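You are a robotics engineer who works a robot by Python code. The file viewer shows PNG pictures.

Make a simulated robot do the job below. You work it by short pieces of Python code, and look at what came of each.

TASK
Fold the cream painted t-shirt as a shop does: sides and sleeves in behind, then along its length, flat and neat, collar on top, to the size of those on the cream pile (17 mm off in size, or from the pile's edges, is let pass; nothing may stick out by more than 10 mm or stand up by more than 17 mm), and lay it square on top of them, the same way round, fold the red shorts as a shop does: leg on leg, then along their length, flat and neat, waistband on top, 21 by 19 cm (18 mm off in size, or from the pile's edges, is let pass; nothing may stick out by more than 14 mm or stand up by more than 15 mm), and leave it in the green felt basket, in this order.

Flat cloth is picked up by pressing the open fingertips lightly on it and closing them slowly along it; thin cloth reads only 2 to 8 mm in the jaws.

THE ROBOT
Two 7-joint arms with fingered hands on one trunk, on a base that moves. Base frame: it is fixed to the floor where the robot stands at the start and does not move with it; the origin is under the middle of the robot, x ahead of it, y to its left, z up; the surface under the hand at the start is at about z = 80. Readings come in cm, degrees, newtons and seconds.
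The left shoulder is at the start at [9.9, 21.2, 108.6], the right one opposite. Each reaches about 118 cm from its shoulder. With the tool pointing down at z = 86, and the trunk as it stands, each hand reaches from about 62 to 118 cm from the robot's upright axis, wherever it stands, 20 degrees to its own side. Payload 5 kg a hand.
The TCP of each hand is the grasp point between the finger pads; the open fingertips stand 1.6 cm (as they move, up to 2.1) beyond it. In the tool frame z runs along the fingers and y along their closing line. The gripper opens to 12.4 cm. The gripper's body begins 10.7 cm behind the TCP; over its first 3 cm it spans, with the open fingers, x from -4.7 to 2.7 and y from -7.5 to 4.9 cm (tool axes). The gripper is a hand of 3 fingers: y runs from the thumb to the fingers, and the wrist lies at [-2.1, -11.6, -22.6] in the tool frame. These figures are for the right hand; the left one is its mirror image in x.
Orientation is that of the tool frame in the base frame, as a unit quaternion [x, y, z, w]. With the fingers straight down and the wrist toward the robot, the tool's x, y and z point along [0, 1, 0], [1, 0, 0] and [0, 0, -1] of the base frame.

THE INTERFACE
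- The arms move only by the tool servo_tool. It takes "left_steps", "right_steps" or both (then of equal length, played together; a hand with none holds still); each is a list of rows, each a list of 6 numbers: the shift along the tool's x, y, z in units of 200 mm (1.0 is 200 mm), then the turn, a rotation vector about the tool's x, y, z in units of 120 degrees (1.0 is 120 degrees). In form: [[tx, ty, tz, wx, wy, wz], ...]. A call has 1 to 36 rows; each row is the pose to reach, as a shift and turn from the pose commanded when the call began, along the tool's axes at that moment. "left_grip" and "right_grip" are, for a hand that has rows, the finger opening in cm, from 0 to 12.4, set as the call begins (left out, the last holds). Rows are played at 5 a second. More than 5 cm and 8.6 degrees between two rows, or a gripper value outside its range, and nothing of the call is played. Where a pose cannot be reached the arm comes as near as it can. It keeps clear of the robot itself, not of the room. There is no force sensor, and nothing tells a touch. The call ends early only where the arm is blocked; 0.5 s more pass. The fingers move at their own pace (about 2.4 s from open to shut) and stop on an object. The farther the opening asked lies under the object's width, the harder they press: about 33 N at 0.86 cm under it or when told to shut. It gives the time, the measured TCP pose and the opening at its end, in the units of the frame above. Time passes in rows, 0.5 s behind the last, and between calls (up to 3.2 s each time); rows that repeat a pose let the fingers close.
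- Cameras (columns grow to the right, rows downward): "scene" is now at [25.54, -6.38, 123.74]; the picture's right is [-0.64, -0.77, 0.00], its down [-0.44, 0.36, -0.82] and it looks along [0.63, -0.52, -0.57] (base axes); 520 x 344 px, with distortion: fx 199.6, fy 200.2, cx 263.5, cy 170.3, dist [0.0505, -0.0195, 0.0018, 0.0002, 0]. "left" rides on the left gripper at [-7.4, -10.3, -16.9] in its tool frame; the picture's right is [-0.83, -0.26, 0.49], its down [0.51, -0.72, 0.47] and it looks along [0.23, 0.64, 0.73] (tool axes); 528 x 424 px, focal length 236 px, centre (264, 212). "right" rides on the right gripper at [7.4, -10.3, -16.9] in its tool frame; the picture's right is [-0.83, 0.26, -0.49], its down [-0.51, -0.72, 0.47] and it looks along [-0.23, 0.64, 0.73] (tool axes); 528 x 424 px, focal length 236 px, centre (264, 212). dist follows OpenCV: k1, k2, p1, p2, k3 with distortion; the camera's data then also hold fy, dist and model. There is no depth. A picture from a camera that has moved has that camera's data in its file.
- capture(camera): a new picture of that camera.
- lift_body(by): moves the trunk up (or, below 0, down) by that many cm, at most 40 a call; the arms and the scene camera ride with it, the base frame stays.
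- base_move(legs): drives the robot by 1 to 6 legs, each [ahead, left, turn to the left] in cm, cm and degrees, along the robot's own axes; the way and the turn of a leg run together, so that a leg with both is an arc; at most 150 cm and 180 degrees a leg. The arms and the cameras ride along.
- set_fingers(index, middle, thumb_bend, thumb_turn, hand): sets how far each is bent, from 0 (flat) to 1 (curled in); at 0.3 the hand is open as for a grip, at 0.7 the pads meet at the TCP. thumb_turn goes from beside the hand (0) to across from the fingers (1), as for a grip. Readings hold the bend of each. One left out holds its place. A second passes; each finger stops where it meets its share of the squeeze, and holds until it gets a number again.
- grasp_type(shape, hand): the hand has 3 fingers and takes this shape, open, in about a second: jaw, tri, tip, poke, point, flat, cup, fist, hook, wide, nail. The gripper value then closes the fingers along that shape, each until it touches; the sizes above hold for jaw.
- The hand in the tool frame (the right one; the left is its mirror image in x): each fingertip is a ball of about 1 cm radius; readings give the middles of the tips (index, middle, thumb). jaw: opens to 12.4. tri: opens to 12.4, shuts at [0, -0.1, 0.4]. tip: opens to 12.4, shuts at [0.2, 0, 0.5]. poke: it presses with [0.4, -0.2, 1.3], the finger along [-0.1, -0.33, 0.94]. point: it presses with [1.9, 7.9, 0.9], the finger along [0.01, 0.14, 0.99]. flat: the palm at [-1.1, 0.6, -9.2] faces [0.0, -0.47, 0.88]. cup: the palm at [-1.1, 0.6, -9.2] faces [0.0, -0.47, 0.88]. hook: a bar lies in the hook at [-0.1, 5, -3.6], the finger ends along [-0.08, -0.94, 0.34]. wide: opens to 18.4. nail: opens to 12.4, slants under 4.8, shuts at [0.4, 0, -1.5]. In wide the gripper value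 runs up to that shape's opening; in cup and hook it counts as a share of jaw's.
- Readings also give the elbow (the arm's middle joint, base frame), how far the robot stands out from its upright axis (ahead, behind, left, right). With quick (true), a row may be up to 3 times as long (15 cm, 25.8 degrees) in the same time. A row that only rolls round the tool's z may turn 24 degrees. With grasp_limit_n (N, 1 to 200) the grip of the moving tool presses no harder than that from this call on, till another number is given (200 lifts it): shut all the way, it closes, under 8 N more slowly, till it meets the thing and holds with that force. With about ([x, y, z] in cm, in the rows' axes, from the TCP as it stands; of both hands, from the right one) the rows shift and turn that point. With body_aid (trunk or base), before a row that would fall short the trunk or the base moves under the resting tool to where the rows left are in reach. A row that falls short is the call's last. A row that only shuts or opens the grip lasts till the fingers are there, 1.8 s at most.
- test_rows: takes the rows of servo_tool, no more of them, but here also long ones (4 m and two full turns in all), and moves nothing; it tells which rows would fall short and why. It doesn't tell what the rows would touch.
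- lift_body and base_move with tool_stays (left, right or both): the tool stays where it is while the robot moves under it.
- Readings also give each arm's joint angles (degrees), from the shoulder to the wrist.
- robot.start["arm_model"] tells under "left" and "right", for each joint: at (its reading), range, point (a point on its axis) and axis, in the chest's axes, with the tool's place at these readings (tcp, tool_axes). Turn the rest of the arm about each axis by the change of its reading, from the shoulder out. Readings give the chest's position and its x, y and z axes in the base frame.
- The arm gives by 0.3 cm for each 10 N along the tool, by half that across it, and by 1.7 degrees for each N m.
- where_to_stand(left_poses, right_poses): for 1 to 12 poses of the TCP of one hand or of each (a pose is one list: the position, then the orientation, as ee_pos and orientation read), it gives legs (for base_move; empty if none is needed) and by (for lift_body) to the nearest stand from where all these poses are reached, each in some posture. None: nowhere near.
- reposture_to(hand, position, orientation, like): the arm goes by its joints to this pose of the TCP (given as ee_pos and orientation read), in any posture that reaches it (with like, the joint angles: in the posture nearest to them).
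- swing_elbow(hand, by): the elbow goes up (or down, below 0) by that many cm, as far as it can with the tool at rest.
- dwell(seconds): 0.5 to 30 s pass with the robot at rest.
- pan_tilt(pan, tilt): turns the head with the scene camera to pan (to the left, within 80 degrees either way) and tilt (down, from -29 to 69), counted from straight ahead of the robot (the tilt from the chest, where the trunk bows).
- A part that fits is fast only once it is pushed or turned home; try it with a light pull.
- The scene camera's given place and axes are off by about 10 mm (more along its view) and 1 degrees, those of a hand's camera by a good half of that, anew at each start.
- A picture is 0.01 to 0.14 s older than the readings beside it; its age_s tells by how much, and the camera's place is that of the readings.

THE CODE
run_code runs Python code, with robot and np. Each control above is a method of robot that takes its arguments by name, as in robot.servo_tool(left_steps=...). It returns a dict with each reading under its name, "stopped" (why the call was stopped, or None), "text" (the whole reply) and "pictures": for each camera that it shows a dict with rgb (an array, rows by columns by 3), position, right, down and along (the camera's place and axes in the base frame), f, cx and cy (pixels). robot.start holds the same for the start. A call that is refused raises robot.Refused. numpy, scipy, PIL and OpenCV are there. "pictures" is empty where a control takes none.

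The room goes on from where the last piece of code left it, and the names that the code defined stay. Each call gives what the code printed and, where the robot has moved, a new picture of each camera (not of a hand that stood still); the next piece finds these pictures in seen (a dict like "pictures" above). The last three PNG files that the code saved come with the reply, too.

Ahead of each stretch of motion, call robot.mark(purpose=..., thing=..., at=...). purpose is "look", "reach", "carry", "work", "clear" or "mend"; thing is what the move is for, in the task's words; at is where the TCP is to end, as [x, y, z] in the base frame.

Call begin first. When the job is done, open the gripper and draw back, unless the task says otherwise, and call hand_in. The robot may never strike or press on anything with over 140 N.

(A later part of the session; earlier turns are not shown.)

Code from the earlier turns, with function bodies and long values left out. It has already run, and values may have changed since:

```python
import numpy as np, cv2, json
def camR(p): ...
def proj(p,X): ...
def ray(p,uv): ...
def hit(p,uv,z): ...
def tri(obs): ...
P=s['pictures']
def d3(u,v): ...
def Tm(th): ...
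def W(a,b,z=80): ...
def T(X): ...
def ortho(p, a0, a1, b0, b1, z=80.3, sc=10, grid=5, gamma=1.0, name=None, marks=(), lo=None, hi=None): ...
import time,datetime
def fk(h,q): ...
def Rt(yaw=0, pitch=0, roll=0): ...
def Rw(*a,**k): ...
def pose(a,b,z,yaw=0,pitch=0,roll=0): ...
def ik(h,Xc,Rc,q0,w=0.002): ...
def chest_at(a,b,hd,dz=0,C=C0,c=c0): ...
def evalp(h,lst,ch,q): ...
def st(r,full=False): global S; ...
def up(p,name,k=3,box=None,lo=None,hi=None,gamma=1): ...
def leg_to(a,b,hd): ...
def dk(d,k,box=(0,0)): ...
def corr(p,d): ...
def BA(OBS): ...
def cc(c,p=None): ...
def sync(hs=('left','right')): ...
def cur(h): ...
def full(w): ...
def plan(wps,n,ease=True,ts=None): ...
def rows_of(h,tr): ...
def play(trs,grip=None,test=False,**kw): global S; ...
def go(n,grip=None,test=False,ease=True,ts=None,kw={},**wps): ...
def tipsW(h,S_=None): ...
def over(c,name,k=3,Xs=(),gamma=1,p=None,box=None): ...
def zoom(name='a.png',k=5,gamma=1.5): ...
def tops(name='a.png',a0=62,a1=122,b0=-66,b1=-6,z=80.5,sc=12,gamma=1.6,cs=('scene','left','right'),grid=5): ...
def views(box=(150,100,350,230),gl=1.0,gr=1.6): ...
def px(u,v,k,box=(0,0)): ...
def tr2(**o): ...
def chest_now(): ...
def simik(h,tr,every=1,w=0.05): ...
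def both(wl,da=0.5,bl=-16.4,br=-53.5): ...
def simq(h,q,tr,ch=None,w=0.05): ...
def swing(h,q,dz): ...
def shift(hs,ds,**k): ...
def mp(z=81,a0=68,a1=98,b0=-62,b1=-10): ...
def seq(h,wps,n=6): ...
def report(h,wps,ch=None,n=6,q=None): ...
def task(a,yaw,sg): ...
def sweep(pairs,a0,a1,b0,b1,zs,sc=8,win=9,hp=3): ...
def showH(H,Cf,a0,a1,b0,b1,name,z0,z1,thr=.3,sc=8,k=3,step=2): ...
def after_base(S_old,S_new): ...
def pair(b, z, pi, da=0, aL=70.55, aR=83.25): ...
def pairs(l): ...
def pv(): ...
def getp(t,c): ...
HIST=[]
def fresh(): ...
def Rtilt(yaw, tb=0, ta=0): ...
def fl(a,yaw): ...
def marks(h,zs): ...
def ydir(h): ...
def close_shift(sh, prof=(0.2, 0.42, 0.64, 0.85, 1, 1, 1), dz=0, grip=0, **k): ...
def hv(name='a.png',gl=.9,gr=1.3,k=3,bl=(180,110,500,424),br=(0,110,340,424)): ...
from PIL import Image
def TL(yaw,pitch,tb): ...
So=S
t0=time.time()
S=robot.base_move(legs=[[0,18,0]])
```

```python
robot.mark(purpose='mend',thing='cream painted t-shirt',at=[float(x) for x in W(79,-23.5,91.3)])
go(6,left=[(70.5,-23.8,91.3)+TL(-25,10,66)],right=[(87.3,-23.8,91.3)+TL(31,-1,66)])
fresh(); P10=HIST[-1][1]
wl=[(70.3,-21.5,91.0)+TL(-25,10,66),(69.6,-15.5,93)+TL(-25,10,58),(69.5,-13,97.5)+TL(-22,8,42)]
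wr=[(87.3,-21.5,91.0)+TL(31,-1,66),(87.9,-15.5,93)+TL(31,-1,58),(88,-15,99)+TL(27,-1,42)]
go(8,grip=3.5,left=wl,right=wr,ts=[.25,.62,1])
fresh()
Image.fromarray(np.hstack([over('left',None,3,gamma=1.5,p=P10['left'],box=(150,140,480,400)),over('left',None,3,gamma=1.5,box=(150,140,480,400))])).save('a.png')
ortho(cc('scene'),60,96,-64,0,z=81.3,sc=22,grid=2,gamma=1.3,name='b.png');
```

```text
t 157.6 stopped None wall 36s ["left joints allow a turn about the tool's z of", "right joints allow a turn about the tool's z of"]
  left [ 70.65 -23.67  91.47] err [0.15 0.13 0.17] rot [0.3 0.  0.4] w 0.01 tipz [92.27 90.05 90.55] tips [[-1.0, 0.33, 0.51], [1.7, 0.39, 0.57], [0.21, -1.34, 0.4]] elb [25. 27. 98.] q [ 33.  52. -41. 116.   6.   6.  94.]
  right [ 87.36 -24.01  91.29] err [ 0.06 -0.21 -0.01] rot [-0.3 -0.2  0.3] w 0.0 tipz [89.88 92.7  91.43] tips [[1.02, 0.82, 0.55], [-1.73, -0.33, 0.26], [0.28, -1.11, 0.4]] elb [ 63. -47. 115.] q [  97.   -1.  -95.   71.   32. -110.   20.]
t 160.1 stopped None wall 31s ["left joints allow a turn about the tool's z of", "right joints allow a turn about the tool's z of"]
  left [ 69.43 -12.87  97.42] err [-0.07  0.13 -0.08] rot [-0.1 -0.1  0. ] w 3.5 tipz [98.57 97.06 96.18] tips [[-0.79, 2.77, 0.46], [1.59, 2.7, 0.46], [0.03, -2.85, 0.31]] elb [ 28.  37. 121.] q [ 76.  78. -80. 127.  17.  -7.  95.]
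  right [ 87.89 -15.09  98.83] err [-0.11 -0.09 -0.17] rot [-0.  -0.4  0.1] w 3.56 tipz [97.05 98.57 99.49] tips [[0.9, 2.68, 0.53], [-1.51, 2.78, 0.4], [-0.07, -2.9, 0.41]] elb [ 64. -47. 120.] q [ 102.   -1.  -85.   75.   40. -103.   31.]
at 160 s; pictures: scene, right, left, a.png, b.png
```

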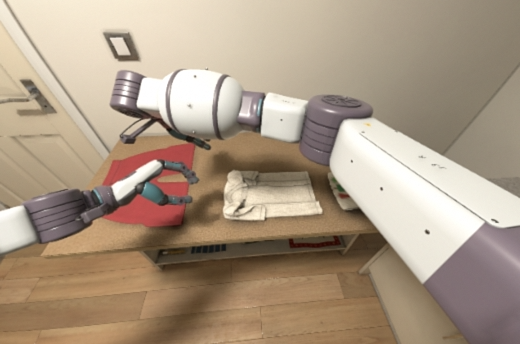

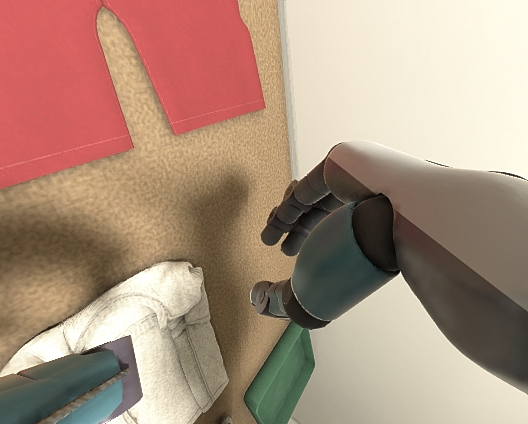

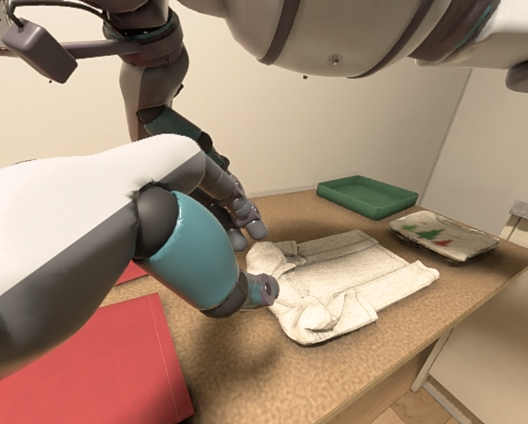

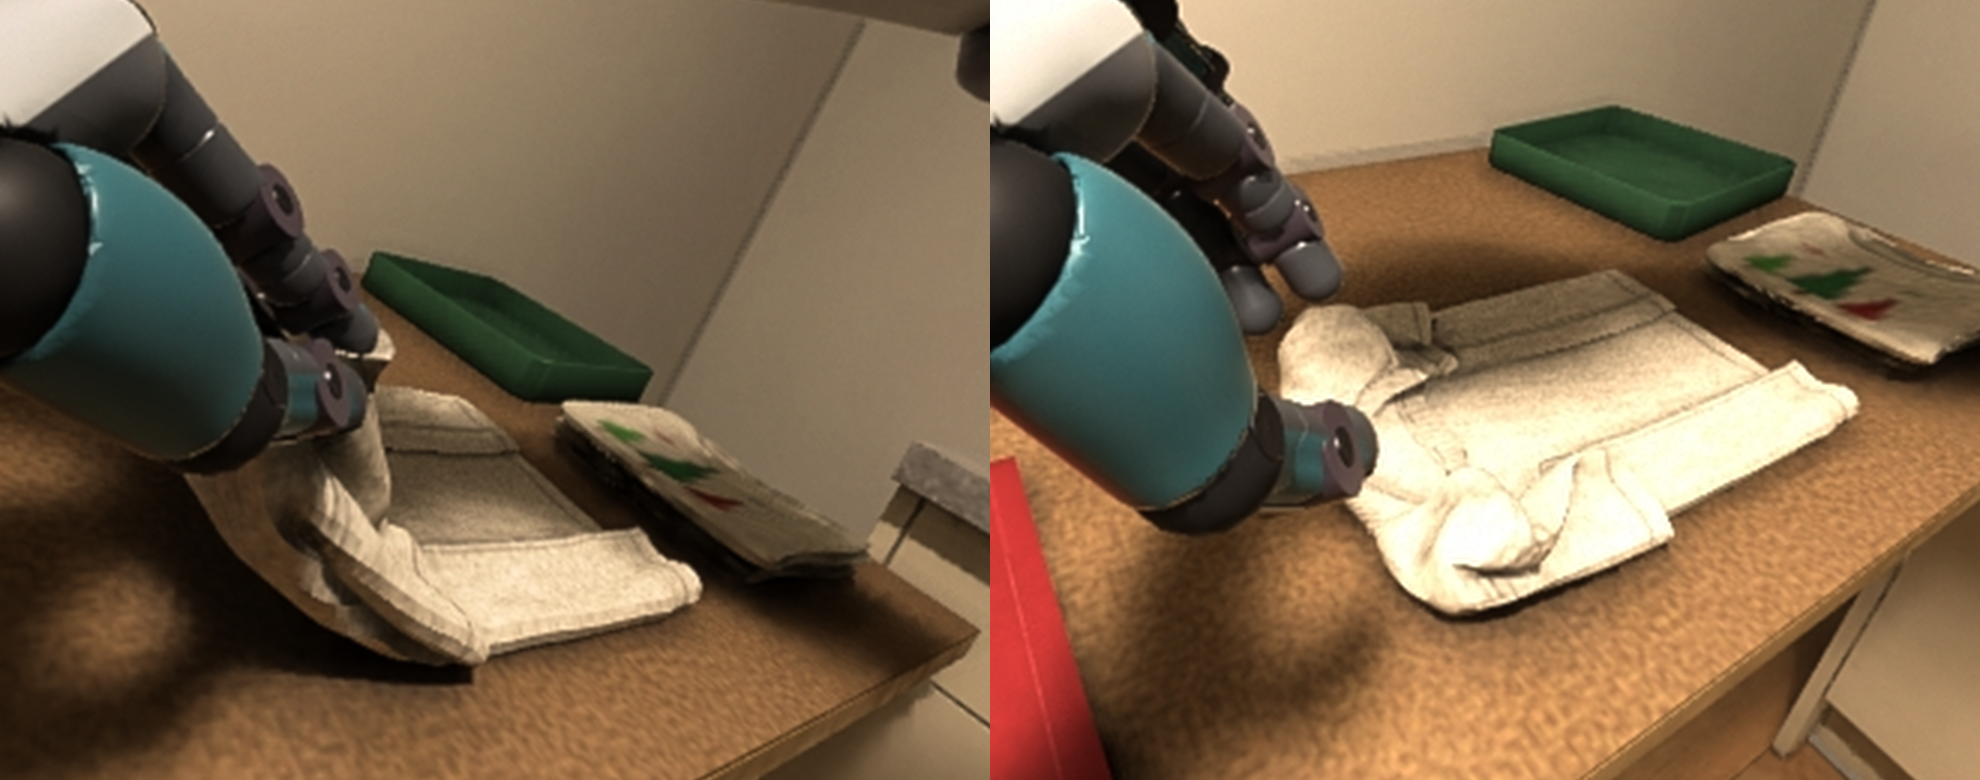

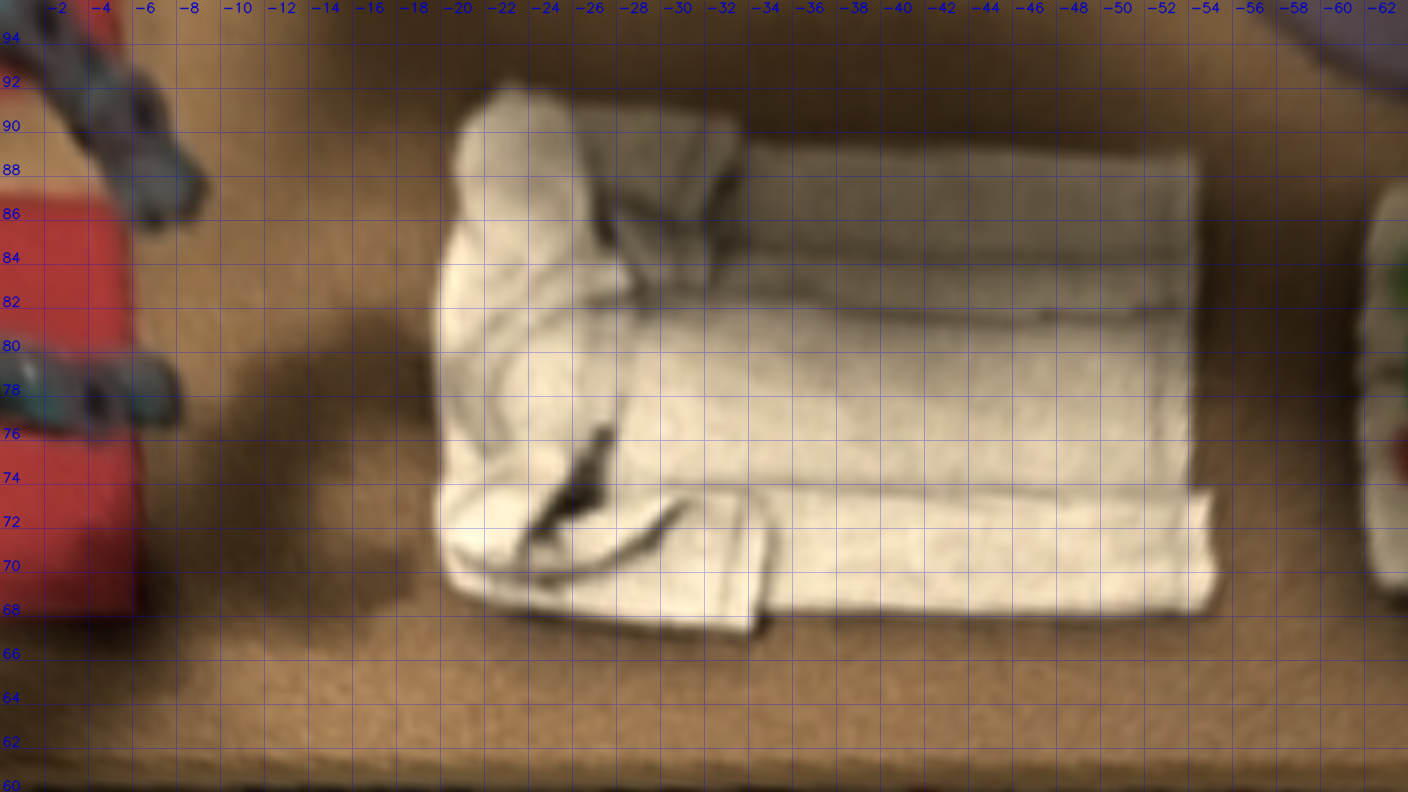

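```python
fresh(); P11=HIST[-1][1]
wl=[(70,-19,96.5,-50,6,-18),(72,-25,92.5,-90,1,0)]; wr=[(88,-21,97,55,-8,-18),(88,-26.5,92.5,90,0,0)]
report('left',wl+[(72,-25,83,-90,1,0),(72,-10,83,-90,30,0)]); report('right',wr+[(88,-26,83,90,0,0),(88,-10,83,90,-30,0)])
go(12,left=wl,right=wr,test=True)
Image.fromarray(np.hstack([over('left',None,6,gamma=2.2,box=(230,210,400,360)),over('right',None,6,gamma=2.2,box=(70,240,240,390))])).save('a.png')
up(seen['scene'],'b.png',12,box=(210,160,330,230),gamma=1.6)
```

```text
left (70, -19, 96.5, -50, 6, -18) [ 142.   48. -147.  123.   54.   -4.   57.] err 3.3 marg 0 elb [ 48.  26. 142.] wr [ 65.  -4. 115.]
left (72, -25, 92.5, -90, 1, 0) [ 120.   44. -116.  110.  114.  -36.  -42.] err 0.1 marg 31 elb [ 53.  22. 131.] wr [ 74. -13. 115.]
left (72, -25, 83, -90, 1, 0) [ 111.   42. -118.  105.  111.  -31.  -46.] err 0.0 marg 29 elb [ 55.  21. 126.] wr [ 74. -13. 105.]
left (72, -10, 83, -90, 30, 0) [  82.   61.  -88.   94.  152.  -50. -102.] err 0.1 marg 12 elb [ 40.  32. 115.] wr [74. 11. 97.]
right (88, -21, 97, 55, -8, -18) [ 95.  21. -76.  95.  51. -73.  10.] err 0.1 marg 42 elb [ 61. -65. 115.] wr [ 79. -25. 120.]
right (88, -26.5, 92.5, 90, 0, 0) [ 88.  26. -66.  80.  91. -70. -45.] err 0.1 marg 45 elb [ 58. -69. 111.] wr [ 90. -38. 115.]
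right (88, -26, 83, 90, 0, 0) [ 83.  23. -68.  74.  89. -65. -51.] err 0.0 marg 46 elb [ 57. -67. 107.] wr [ 90. -38. 106.]
right (88, -10, 83, 90, -30, 0) [ 94.  -5. -83.  49.  75. -78. -36.] err 0.1 marg 18 elb [ 62. -43. 114.] wr [ 90.  -9. 108.]
every row is in reach
left fingertips at the last pose, as now bent (base frame): [[54.3, -53.7, 92.1], [56.5, -54.6, 92.1], [57.3, -49.0, 92.2]]
right fingertips at the last pose, as now bent (base frame): [[70.4, -56.7, 92.0], [72.7, -57.5, 92.1], [69.0, -62.1, 92.2]]
at 160 s; pictures: scene, b.png
```

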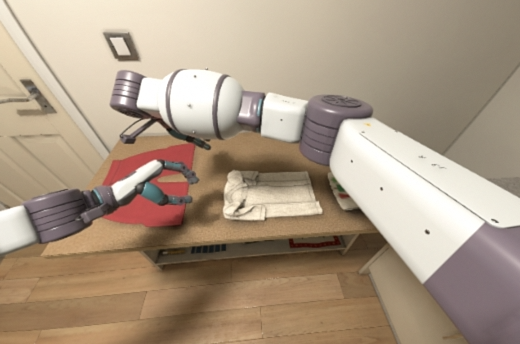

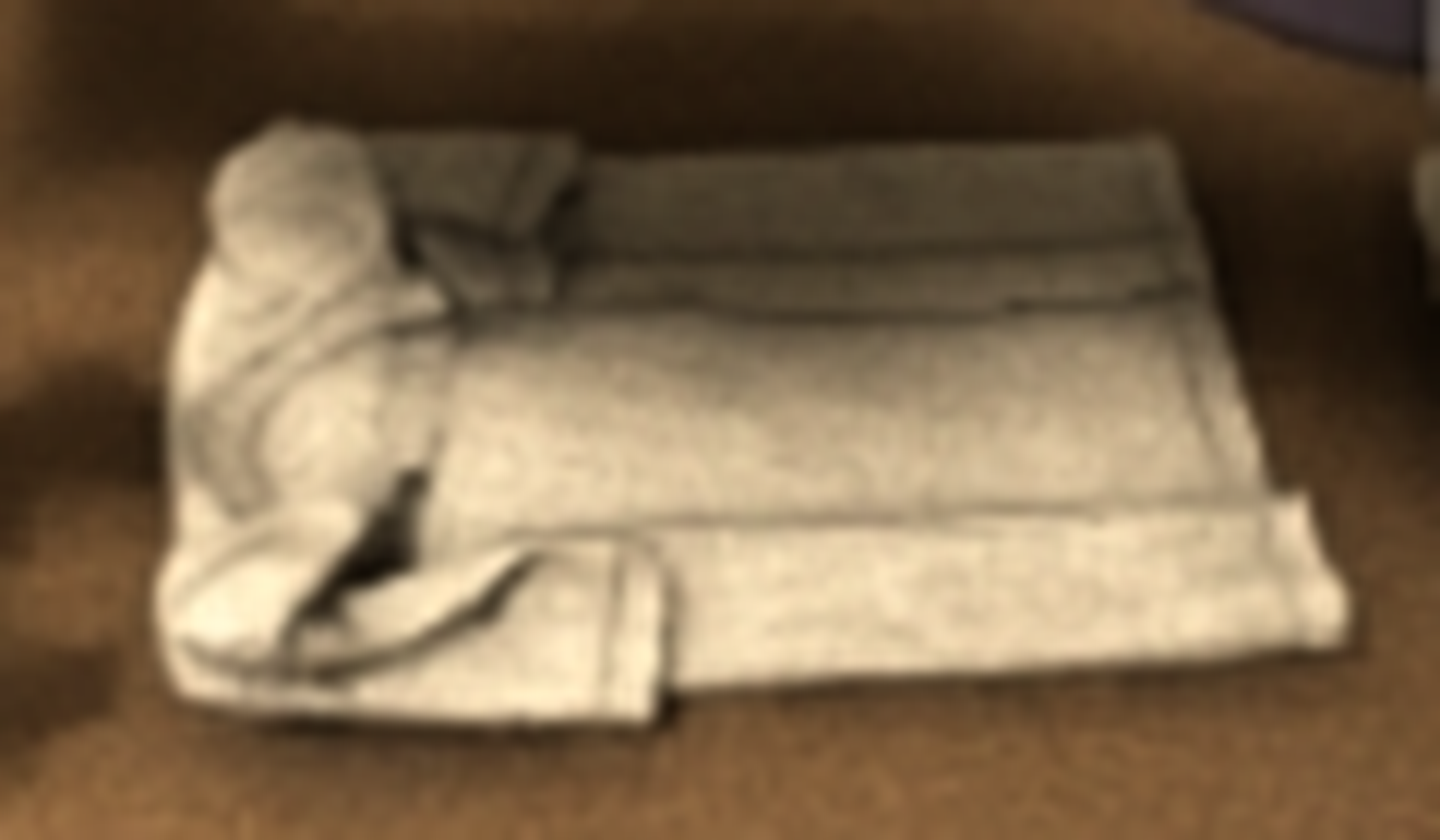

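```python
Image.fromarray(over('left',None,9,gamma=2.4,p=P11['left'],box=(230,220,400,360))).save('a.png')
Image.fromarray(over('right',None,9,gamma=2.4,p=P11['right'],box=(60,250,240,390))).save('b.png')
for wl in ([(73,-20,94,-15,4,-12),(77,-24,91,-30,1,0),(79,-25,89,-75,1,0),(79,-25,82,-75,1,0),(79,-9,83,-75,25,0)],
           [(73,-20,94,-10,4,-12),(77,-25,91,0,1,0),(79,-25,82,0,1,0),(79,-9,83,0,1,-25)]):
    report('left',wl); print()
```

```text
left (73, -20, 94, -15, 4, -12) [ 98.  58. -93. 127.  41. -53.  73.] err 0.1 marg 17 elb [ 44.  30. 121.] wr [ 62. -10. 115.]
left (77, -24, 91, -30, 1, 0) [102.  47. -98. 118.  46. -54.  55.] err 0.0 marg 26 elb [ 51.  24. 122.] wr [ 68. -16. 113.]
left (79, -25, 89, -75, 1, 0) [104.  44. -99. 102.  93. -41. -22.] err 0.3 marg 42 elb [ 53.  22. 122.] wr [ 78. -13. 111.]
left (79, -25, 82, -75, 1, 0) [  98.   42. -100.   98.   93.  -37.  -26.] err 0.0 marg 46 elb [ 53.  21. 119.] wr [ 78. -13. 104.]
left (79, -9, 83, -75, 25, 0) [ 74.  59. -73.  93. 135. -40. -81.] err 0.2 marg 29 elb [ 39.  31. 112.] wr [76. 11. 99.]

left (73, -20, 94, -10, 4, -12) [ 96.  57. -90. 129.  37. -58.  78.] err 0.1 marg 15 elb [ 45.  30. 120.] wr [ 61. -11. 115.]
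left (77, -25, 91, 0, 1, 0) [ 97.  40. -92. 120.  36. -80.  85.] err 0.0 marg 24 elb [ 54.  20. 118.] wr [ 65. -23. 113.]
left (79, -25, 82, 0, 1, 0) [ 92.  38. -96. 112.  29. -73.  86.] err 0.0 marg 32 elb [ 54.  18. 114.] wr [ 67. -23. 104.]
left (79, -9, 83, 0, 1, -25) [ 88.  64. -93. 112.  38. -33.  81.] err 0.1 marg 32 elb [ 39.  33. 118.] wr [ 67.   2. 102.]
at 160 s; pictures: a.png, b.png
```

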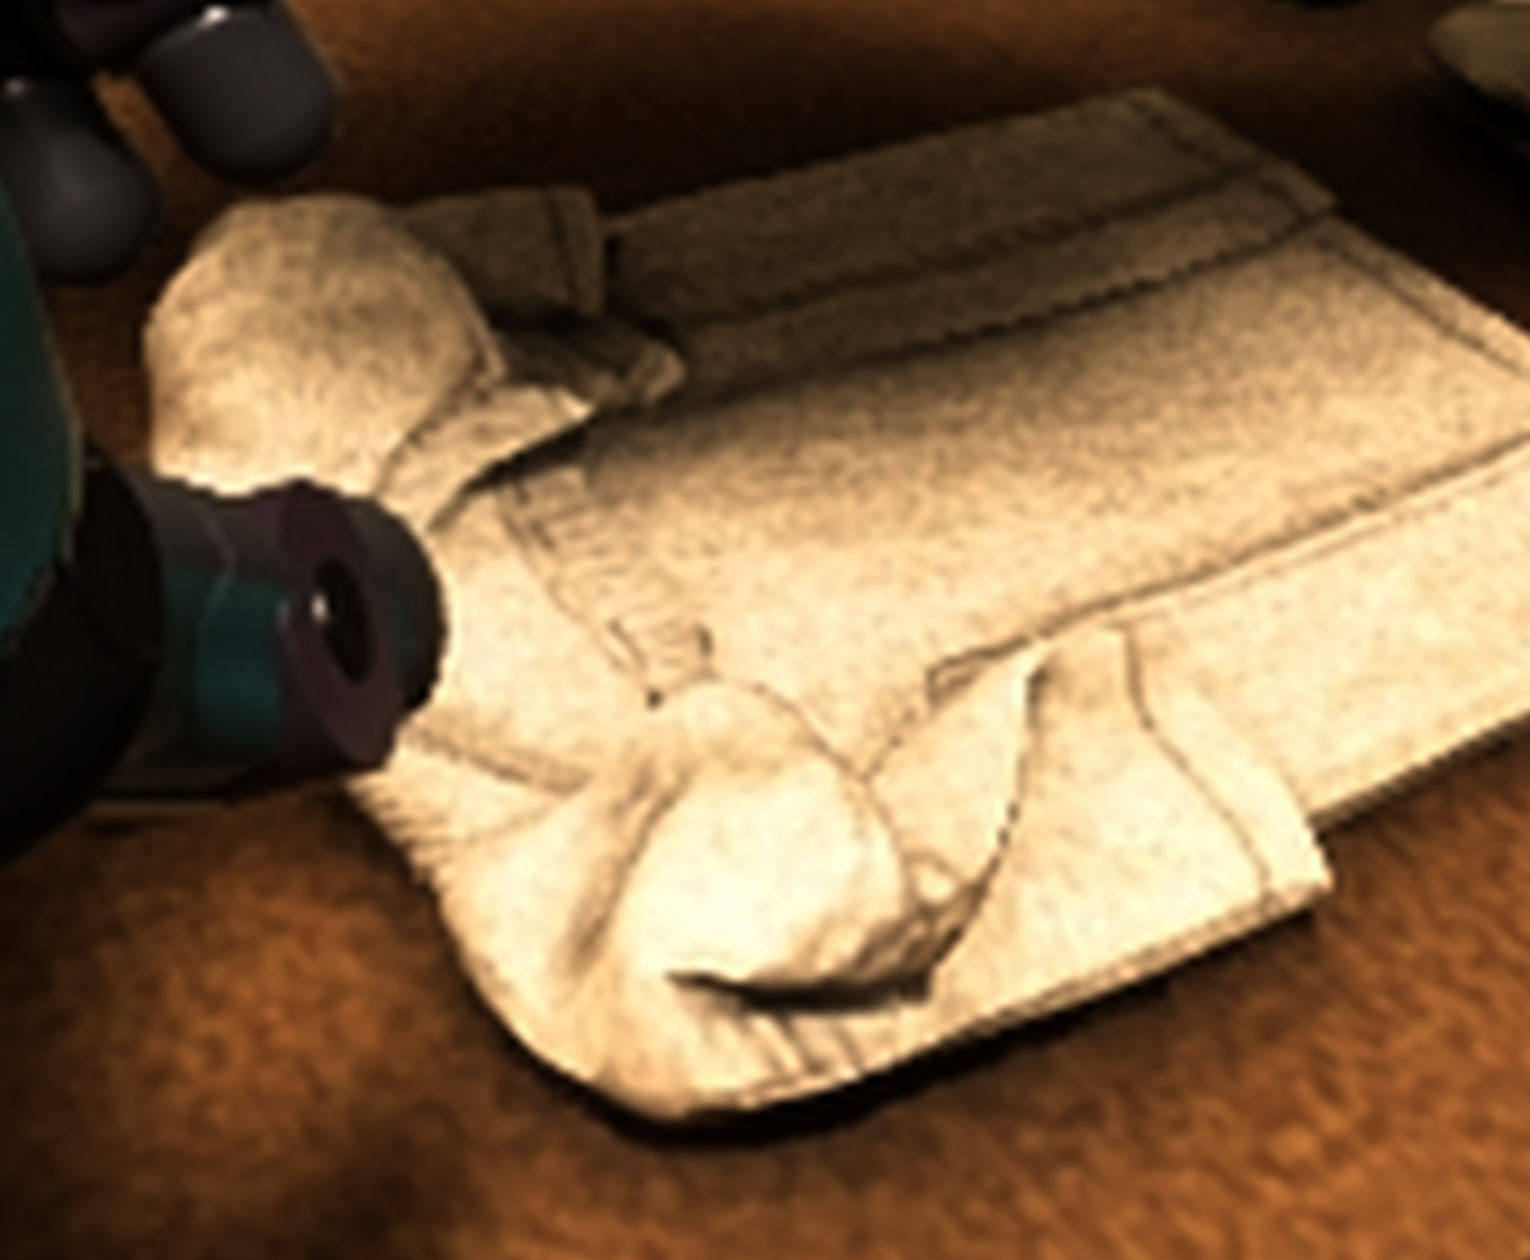

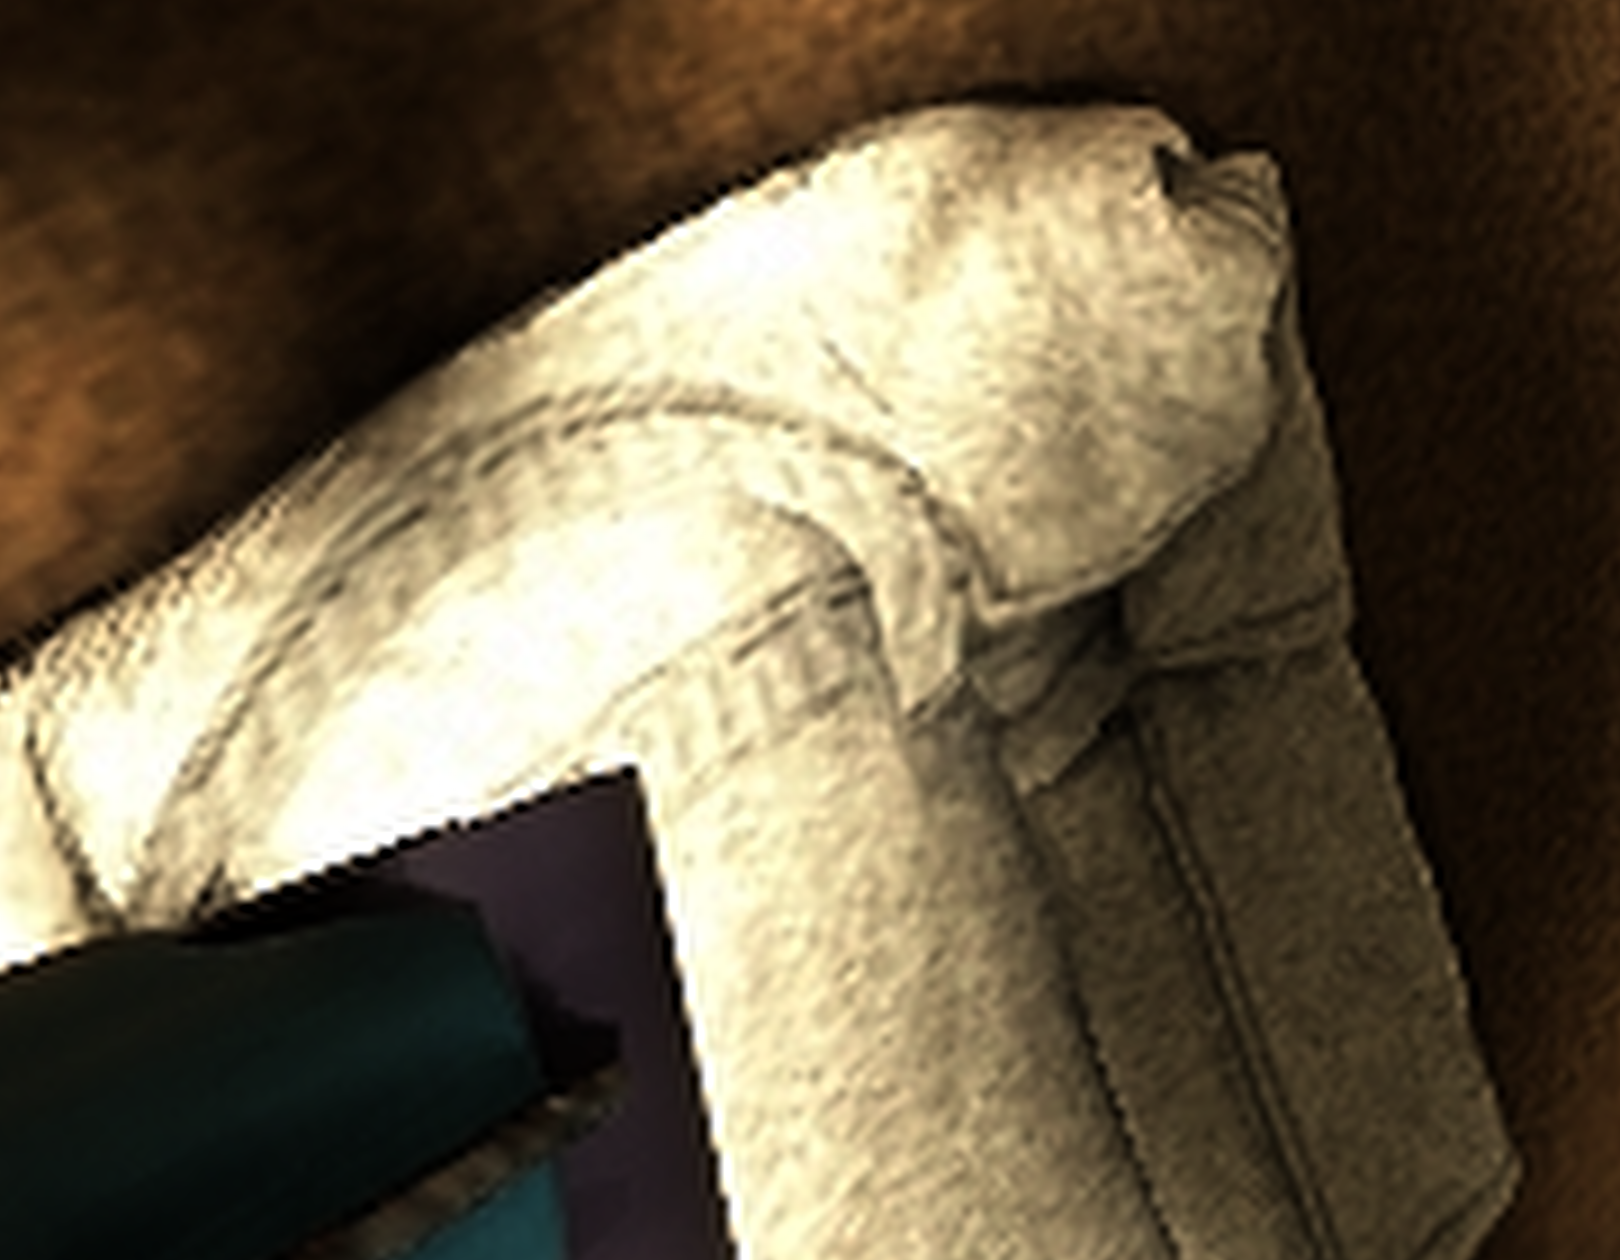

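```python
def t3(PP,**o):
    X,r=tri([(cc(c,PP[c]),uv) for c,uv in o.items()]); return T(X).round(1).tolist(),[np.round(x,1).tolist() for x in r]
L=lambda u,v:px(u,v,9,(230,220)); Rr=lambda u,v:px(u,v,9,(60,250)); Sc=lambda u,v:px(u,v,12,(210,160))
print('far tip',t3(P11,left=L(592,410),right=Rr(912,718),scene=Sc(448,305)))
print('far band',t3(P11,left=L(497,372),right=Rr(995,615)))
print('far sleeve tip',t3(P11,left=L(585,190),right=Rr(1348,640),scene=Sc(578,140)))
print('far ridge',t3(P11,left=L(685,368),right=Rr(1030,792),scene=Sc(550,303)))
print('near lump',t3(P11,left=L(760,690),scene=Sc(360,505)))
print('near ridge',t3(P11,left=L(1035,655),scene=Sc(535,545)))
print('near tip',t3(P11,left=L(1332,885),scene=Sc(655,722)))
print('near lump out',t3(P11,left=L(925,990),scene=Sc(290,640)))
print('far lump top',t3(P11,left=L(400,215),right=Rr(1270,400),scene=Sc(370,150)))
print('band mid',t3(P11,left=L(505,500),right=Rr(850,580)))
print(S['left_fingertips'])
```

```text
far tip ([81.7, -28.7, 82.6], [[0.3, -0.4], [1.7, -0.5], [-0.3, 0.7]])
far band ([82.9, -27.0, 83.4], [[0.5, -0.7], [-0.8, -0.9]])
far sleeve tip ([88.3, -33.4, 83.2], [[0.9, -1.1], [0.2, -1.4], [-0.2, 0.5]])
far ridge ([82.7, -32.1, 81.9], [[0.6, -0.0], [-0.8, -0.6], [-0.0, -0.4]])
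near lump ([73.6, -26.0, 83.5], [[-0.5, -1.2], [0.0, 0.5]])
near ridge ([72.1, -31.1, 83.4], [[-0.2, -0.3], [-0.0, 0.2]])
near tip ([67.5, -34.3, 80.8], [[-0.1, -0.3], [-0.0, 0.1]])
near lump out ([68.1, -24.0, 84.2], [[-2.2, -5.7], [-0.2, 2.1]])
far lump top ([87.4, -26.7, 84.4], [[-2.4, -0.1], [-0.8, 2.1], [0.5, -0.0]])
band mid ([81.9, -27.0, 80.7], [[0.6, -0.8], [-0.9, -1.0]])
[[-0.79, 2.77, 0.46], [1.59, 2.7, 0.46], [0.03, -2.85, 0.31]]
at 160 s; pictures: none, as the robot has not moved
```

```python
wl=[(71,-16,96.5)+TL(-15,5,20),(76,-26,92)+TL(-5,2,-5),(79.25,-31.2,87.5)+TL(0,1,-18),(79.25,-31.2,83.5)+TL(0,1,-20)]
wr=[(87,-32,98)+TL(15,0,15),(85,-50,94)+TL(0,0,0),(84,-54,91.5),(84,-54,91)]
report('left',[tuple(np.round(w,1).tolist()) for w in wl]); report('right',[tuple(np.round(w,1).tolist()) for w in wr])
trs=plan({'left':wl,'right':wr},18,ts=[.25,.55,.8,1])
play(trs,test=True)
for h in trs: print(h,np.linalg.norm(np.diff(trs[h][:,:3],axis=0),axis=1).max())
```

```text
left (71.0, -16.0, 96.5, -12.5, 9.8, -19.6) [ 94.  68. -90. 132.  36. -43.  76.] err 0.1 marg 12 elb [ 37.  35. 122.] wr [ 58.  -3. 115.]
left (76.0, -26.0, 92.0, -5.2, 1.6, 5.0) [ 99.  39. -94. 121.  36. -83.  81.] err 0.1 marg 23 elb [ 55.  19. 119.] wr [ 64. -25. 114.]
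left (79.2, -31.2, 87.5, -0.3, 1.0, 18.0) [ 99.  23. -99. 107.  35. -95.  82.] err 0.0 marg 20 elb [ 61.   7. 117.] wr [ 67. -36. 109.]
left (79.2, -31.2, 83.5, -0.3, 0.9, 20.0) [  97.   21. -101.  104.   32.  -94.   82.] err 0.0 marg 21 elb [ 61.   6. 116.] wr [ 67. -37. 105.]
right (87.0, -32.0, 98.0, 14.5, -3.8, -14.5) [ 92.  29. -73. 103.  39. -90.  47.] err 0.1 marg 25 elb [ 58. -71. 114.] wr [ 76. -31. 121.]
right (85.0, -50.0, 94.0, 0.0, -0.0, 0.0) [ 81.  51. -64. 112.  41. -75.  57.] err 0.0 marg 32 elb [ 45. -86. 113.] wr [ 73. -52. 117.]
right (84.0, -54.0, 91.5) [ 78.  56. -65. 112.  41. -71.  56.] err 0.0 marg 32 elb [ 42. -89. 113.] wr [ 72. -56. 114.]
right (84, -54, 91) [ 78.  56. -65. 112.  41. -70.  56.] err 0.0 marg 32 elb [ 42. -89. 113.] wr [ 72. -56. 114.]
every row is in reach
left fingertips at the last pose, as now bent (base frame): [[62.5, -61.7, 82.8], [63.4, -59.7, 83.6], [57.8, -58.9, 83.2]]
right fingertips at the last pose, as now bent (base frame): [[58.4, -83.4, 90.6], [57.5, -85.6, 90.7], [52.9, -82.0, 90.7]]
left 4.434053796622463
right 6.629623653334024
at 160 s; pictures: scene
```

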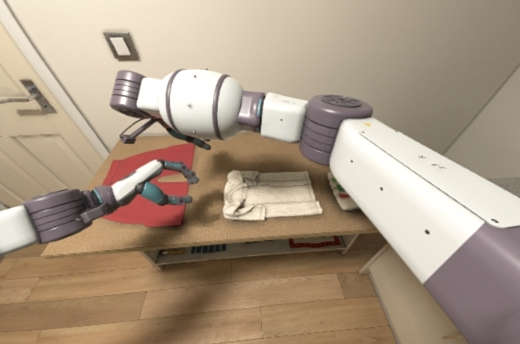

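```python
robot.mark(purpose='mend',thing='cream painted t-shirt',at=[float(x) for x in W(79.25,-31.2,86.5)])
wl=[(71,-16,96.5)+TL(-15,5,20),(76,-26,92.5)+TL(-5,2,-5),(79.25,-31.2,86.5)+TL(0,1,-18)]
wr=[(87,-32,98)+TL(15,0,15),(85,-50,94.5)+TL(0,0,0),(84,-56,92)]
trs={**plan({'left':wl},18,ts=[.33,.68,1]),**plan({'right':wr},18,ts=[.36,.76,1])}
for h in trs: print(h,np.linalg.norm(np.diff(trs[h][:,:3],axis=0),axis=1).max())
play(trs,grip={'left':8.6,'right':3.5})
fresh(); P12=HIST[-1][1]
Image.fromarray(np.hstack([over('left',None,2,marks('left',[83]),gamma=1.6,box=(30,0,528,424)),over('right',None,2,gamma=1.6,box=(0,0,500,424))])).save('a.png')
Image.fromarray(over('right',None,6,marks('left',[83]),gamma=1.8,box=(0,60,300,330))).save('b.png')
```

```text
left 3.8422609574235493
right 4.814528727907243
t 164.2 stopped None wall 6s ["left joints allow a turn about the tool's z of", "right joints allow a turn about the tool's z of"]
  left [ 79.24 -31.08  86.63] err [-0.01  0.12  0.13] rot [ 0.2 -0.2  0.1] w 8.57 tipz [85.87 86.68 86.2 ] tips [[-0.8, 5.33, 0.61], [1.57, 5.34, 0.52], [-0.11, -5.31, 0.35]] elb [ 61.   6. 119.] q [ 102.   23. -102.  107.   36.  -92.   84.]
  right [ 84.25 -56.11  91.98] err [ 0.25 -0.11 -0.02] rot [ 0.1 -0.1 -0.1] w 3.56 tipz [91.45 91.58 91.57] tips [[0.9, 2.68, 0.53], [-1.51, 2.78, 0.4], [-0.07, -2.9, 0.41]] elb [ 41. -90. 114.] q [ 78.  57. -64. 112.  42. -70.  54.]
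at 164 s; pictures: scene, right, left, a.png, b.png
```

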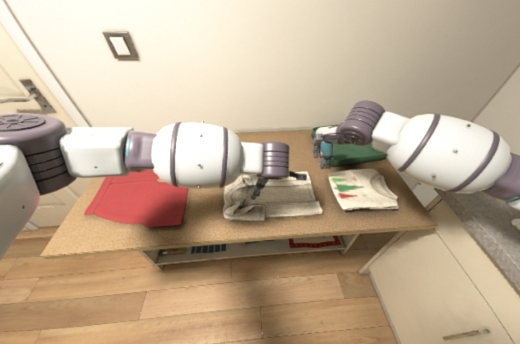

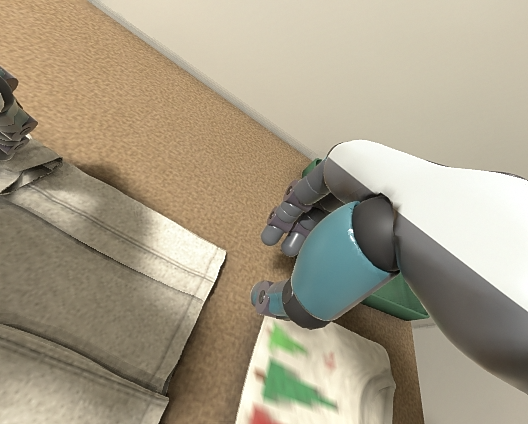

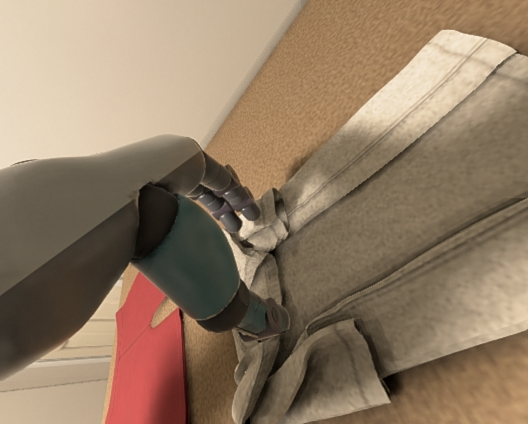

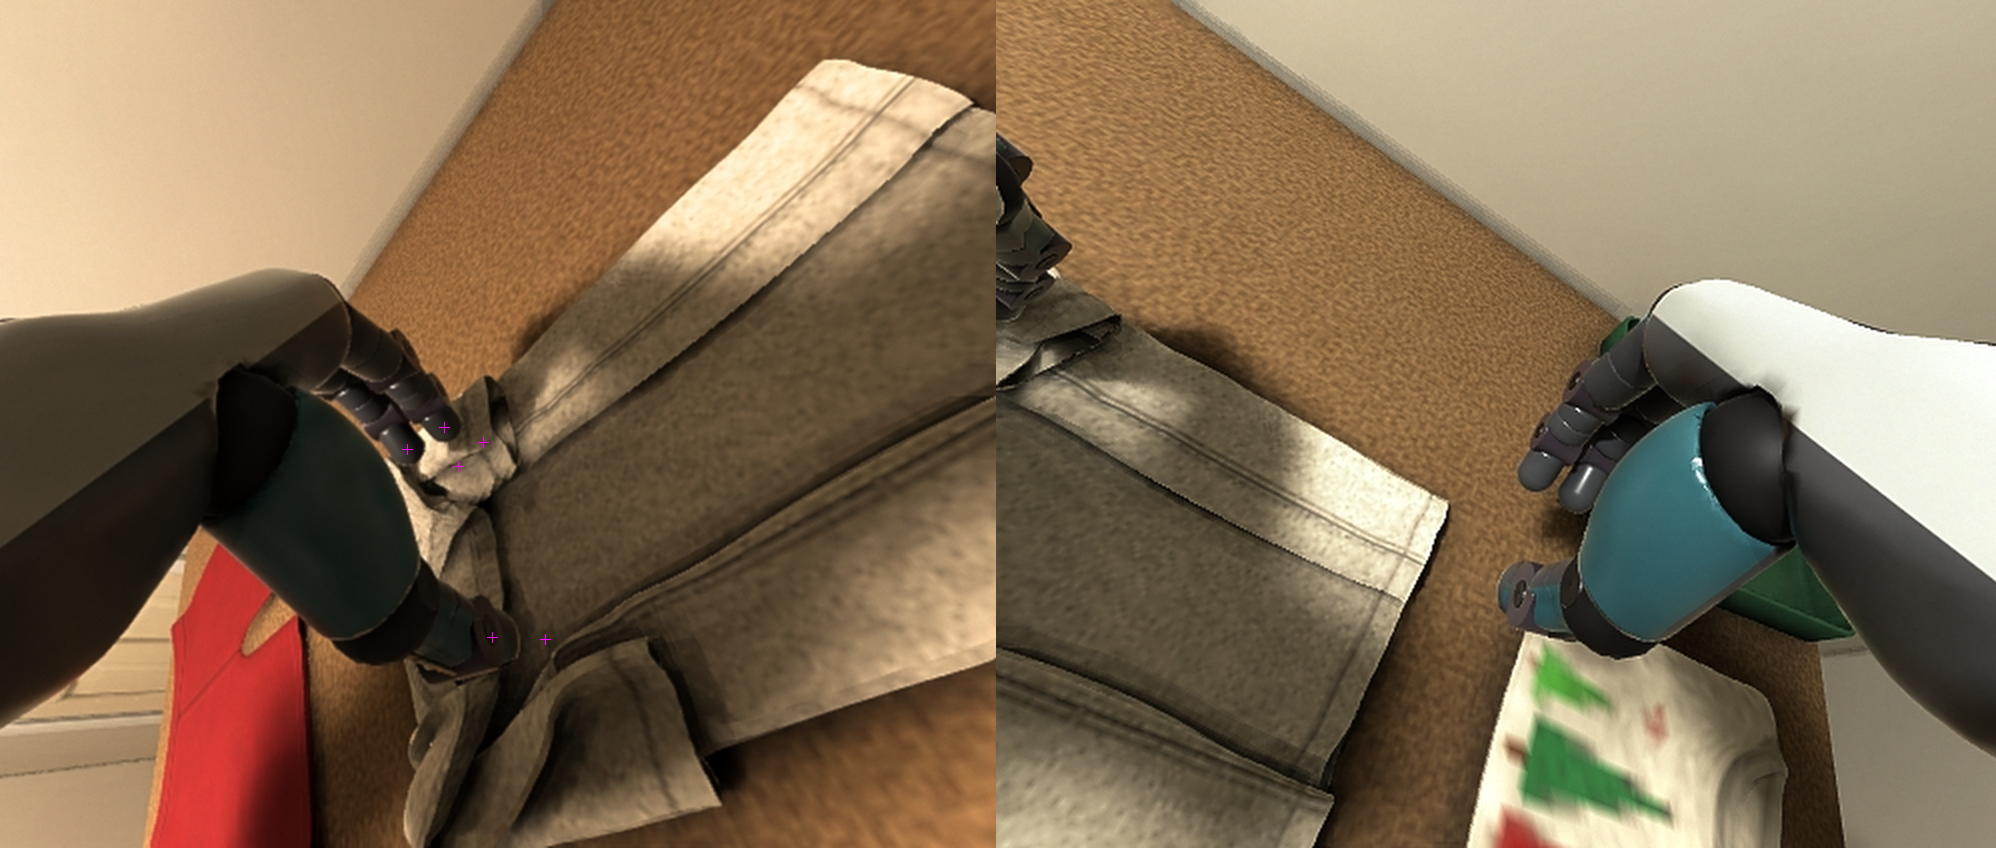

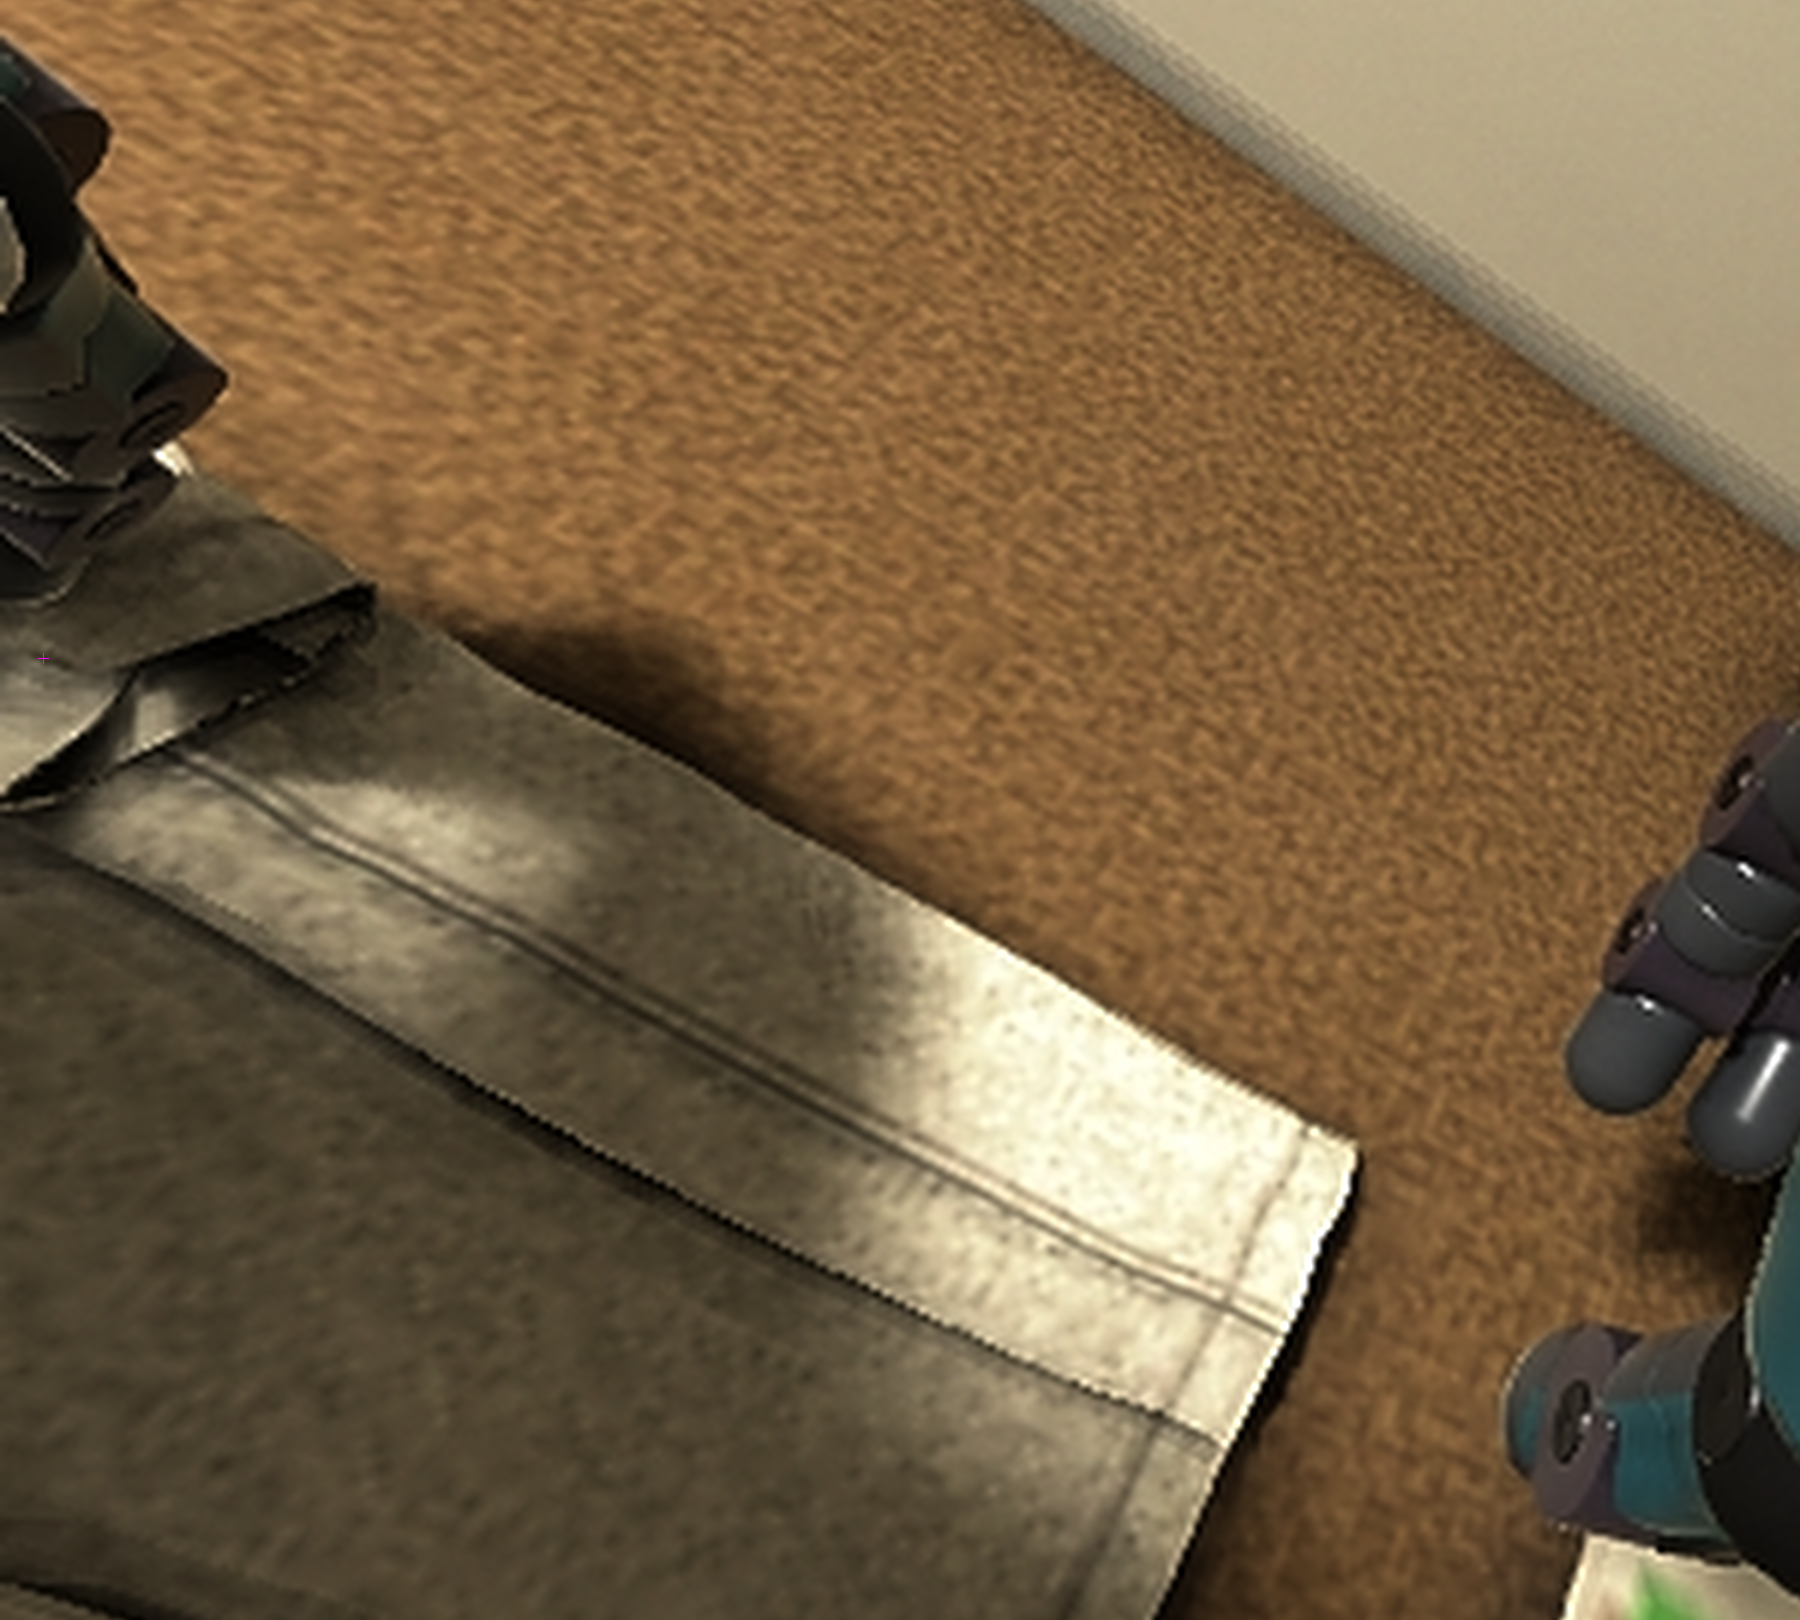

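```python
robot.mark(purpose='mend',thing='cream painted t-shirt',at=[float(x) for x in W(79.25,-17,85.3)])
wl=[(79.25,-30.6,83.8)+TL(0,1,-20),(79.25,-27.5,83.0)+TL(0,1,-20),(79.25,-22.5,84.7)+TL(0,1,-16),(79.25,-17,85.2)+TL(0,1,-8)]
go(14,left=wl,ts=[.2,.42,.7,1])
fresh(); P13=HIST[-1][1]
Image.fromarray(over('left',None,3,gamma=1.4)).save('a.png')
up(seen['scene'],'b.png',10,box=(180,140,340,235),gamma=1.4)
```

```text
t 167.4 stopped None wall 40s ["left joints allow a turn about the tool's z of"]
  left [ 79.12 -16.92  85.24] err [-0.13  0.08  0.04] rot [-0.  -0.2  0.1] w 8.57 tipz [84.62 85.03 84.78] tips [[-0.8, 5.33, 0.61], [1.57, 5.34, 0.52], [-0.11, -5.31, 0.35]] elb [ 53.  22. 120.] q [ 101.   44. -103.  116.   33.  -75.   83.]
at 168 s; pictures: scene, left, a.png, b.png
```

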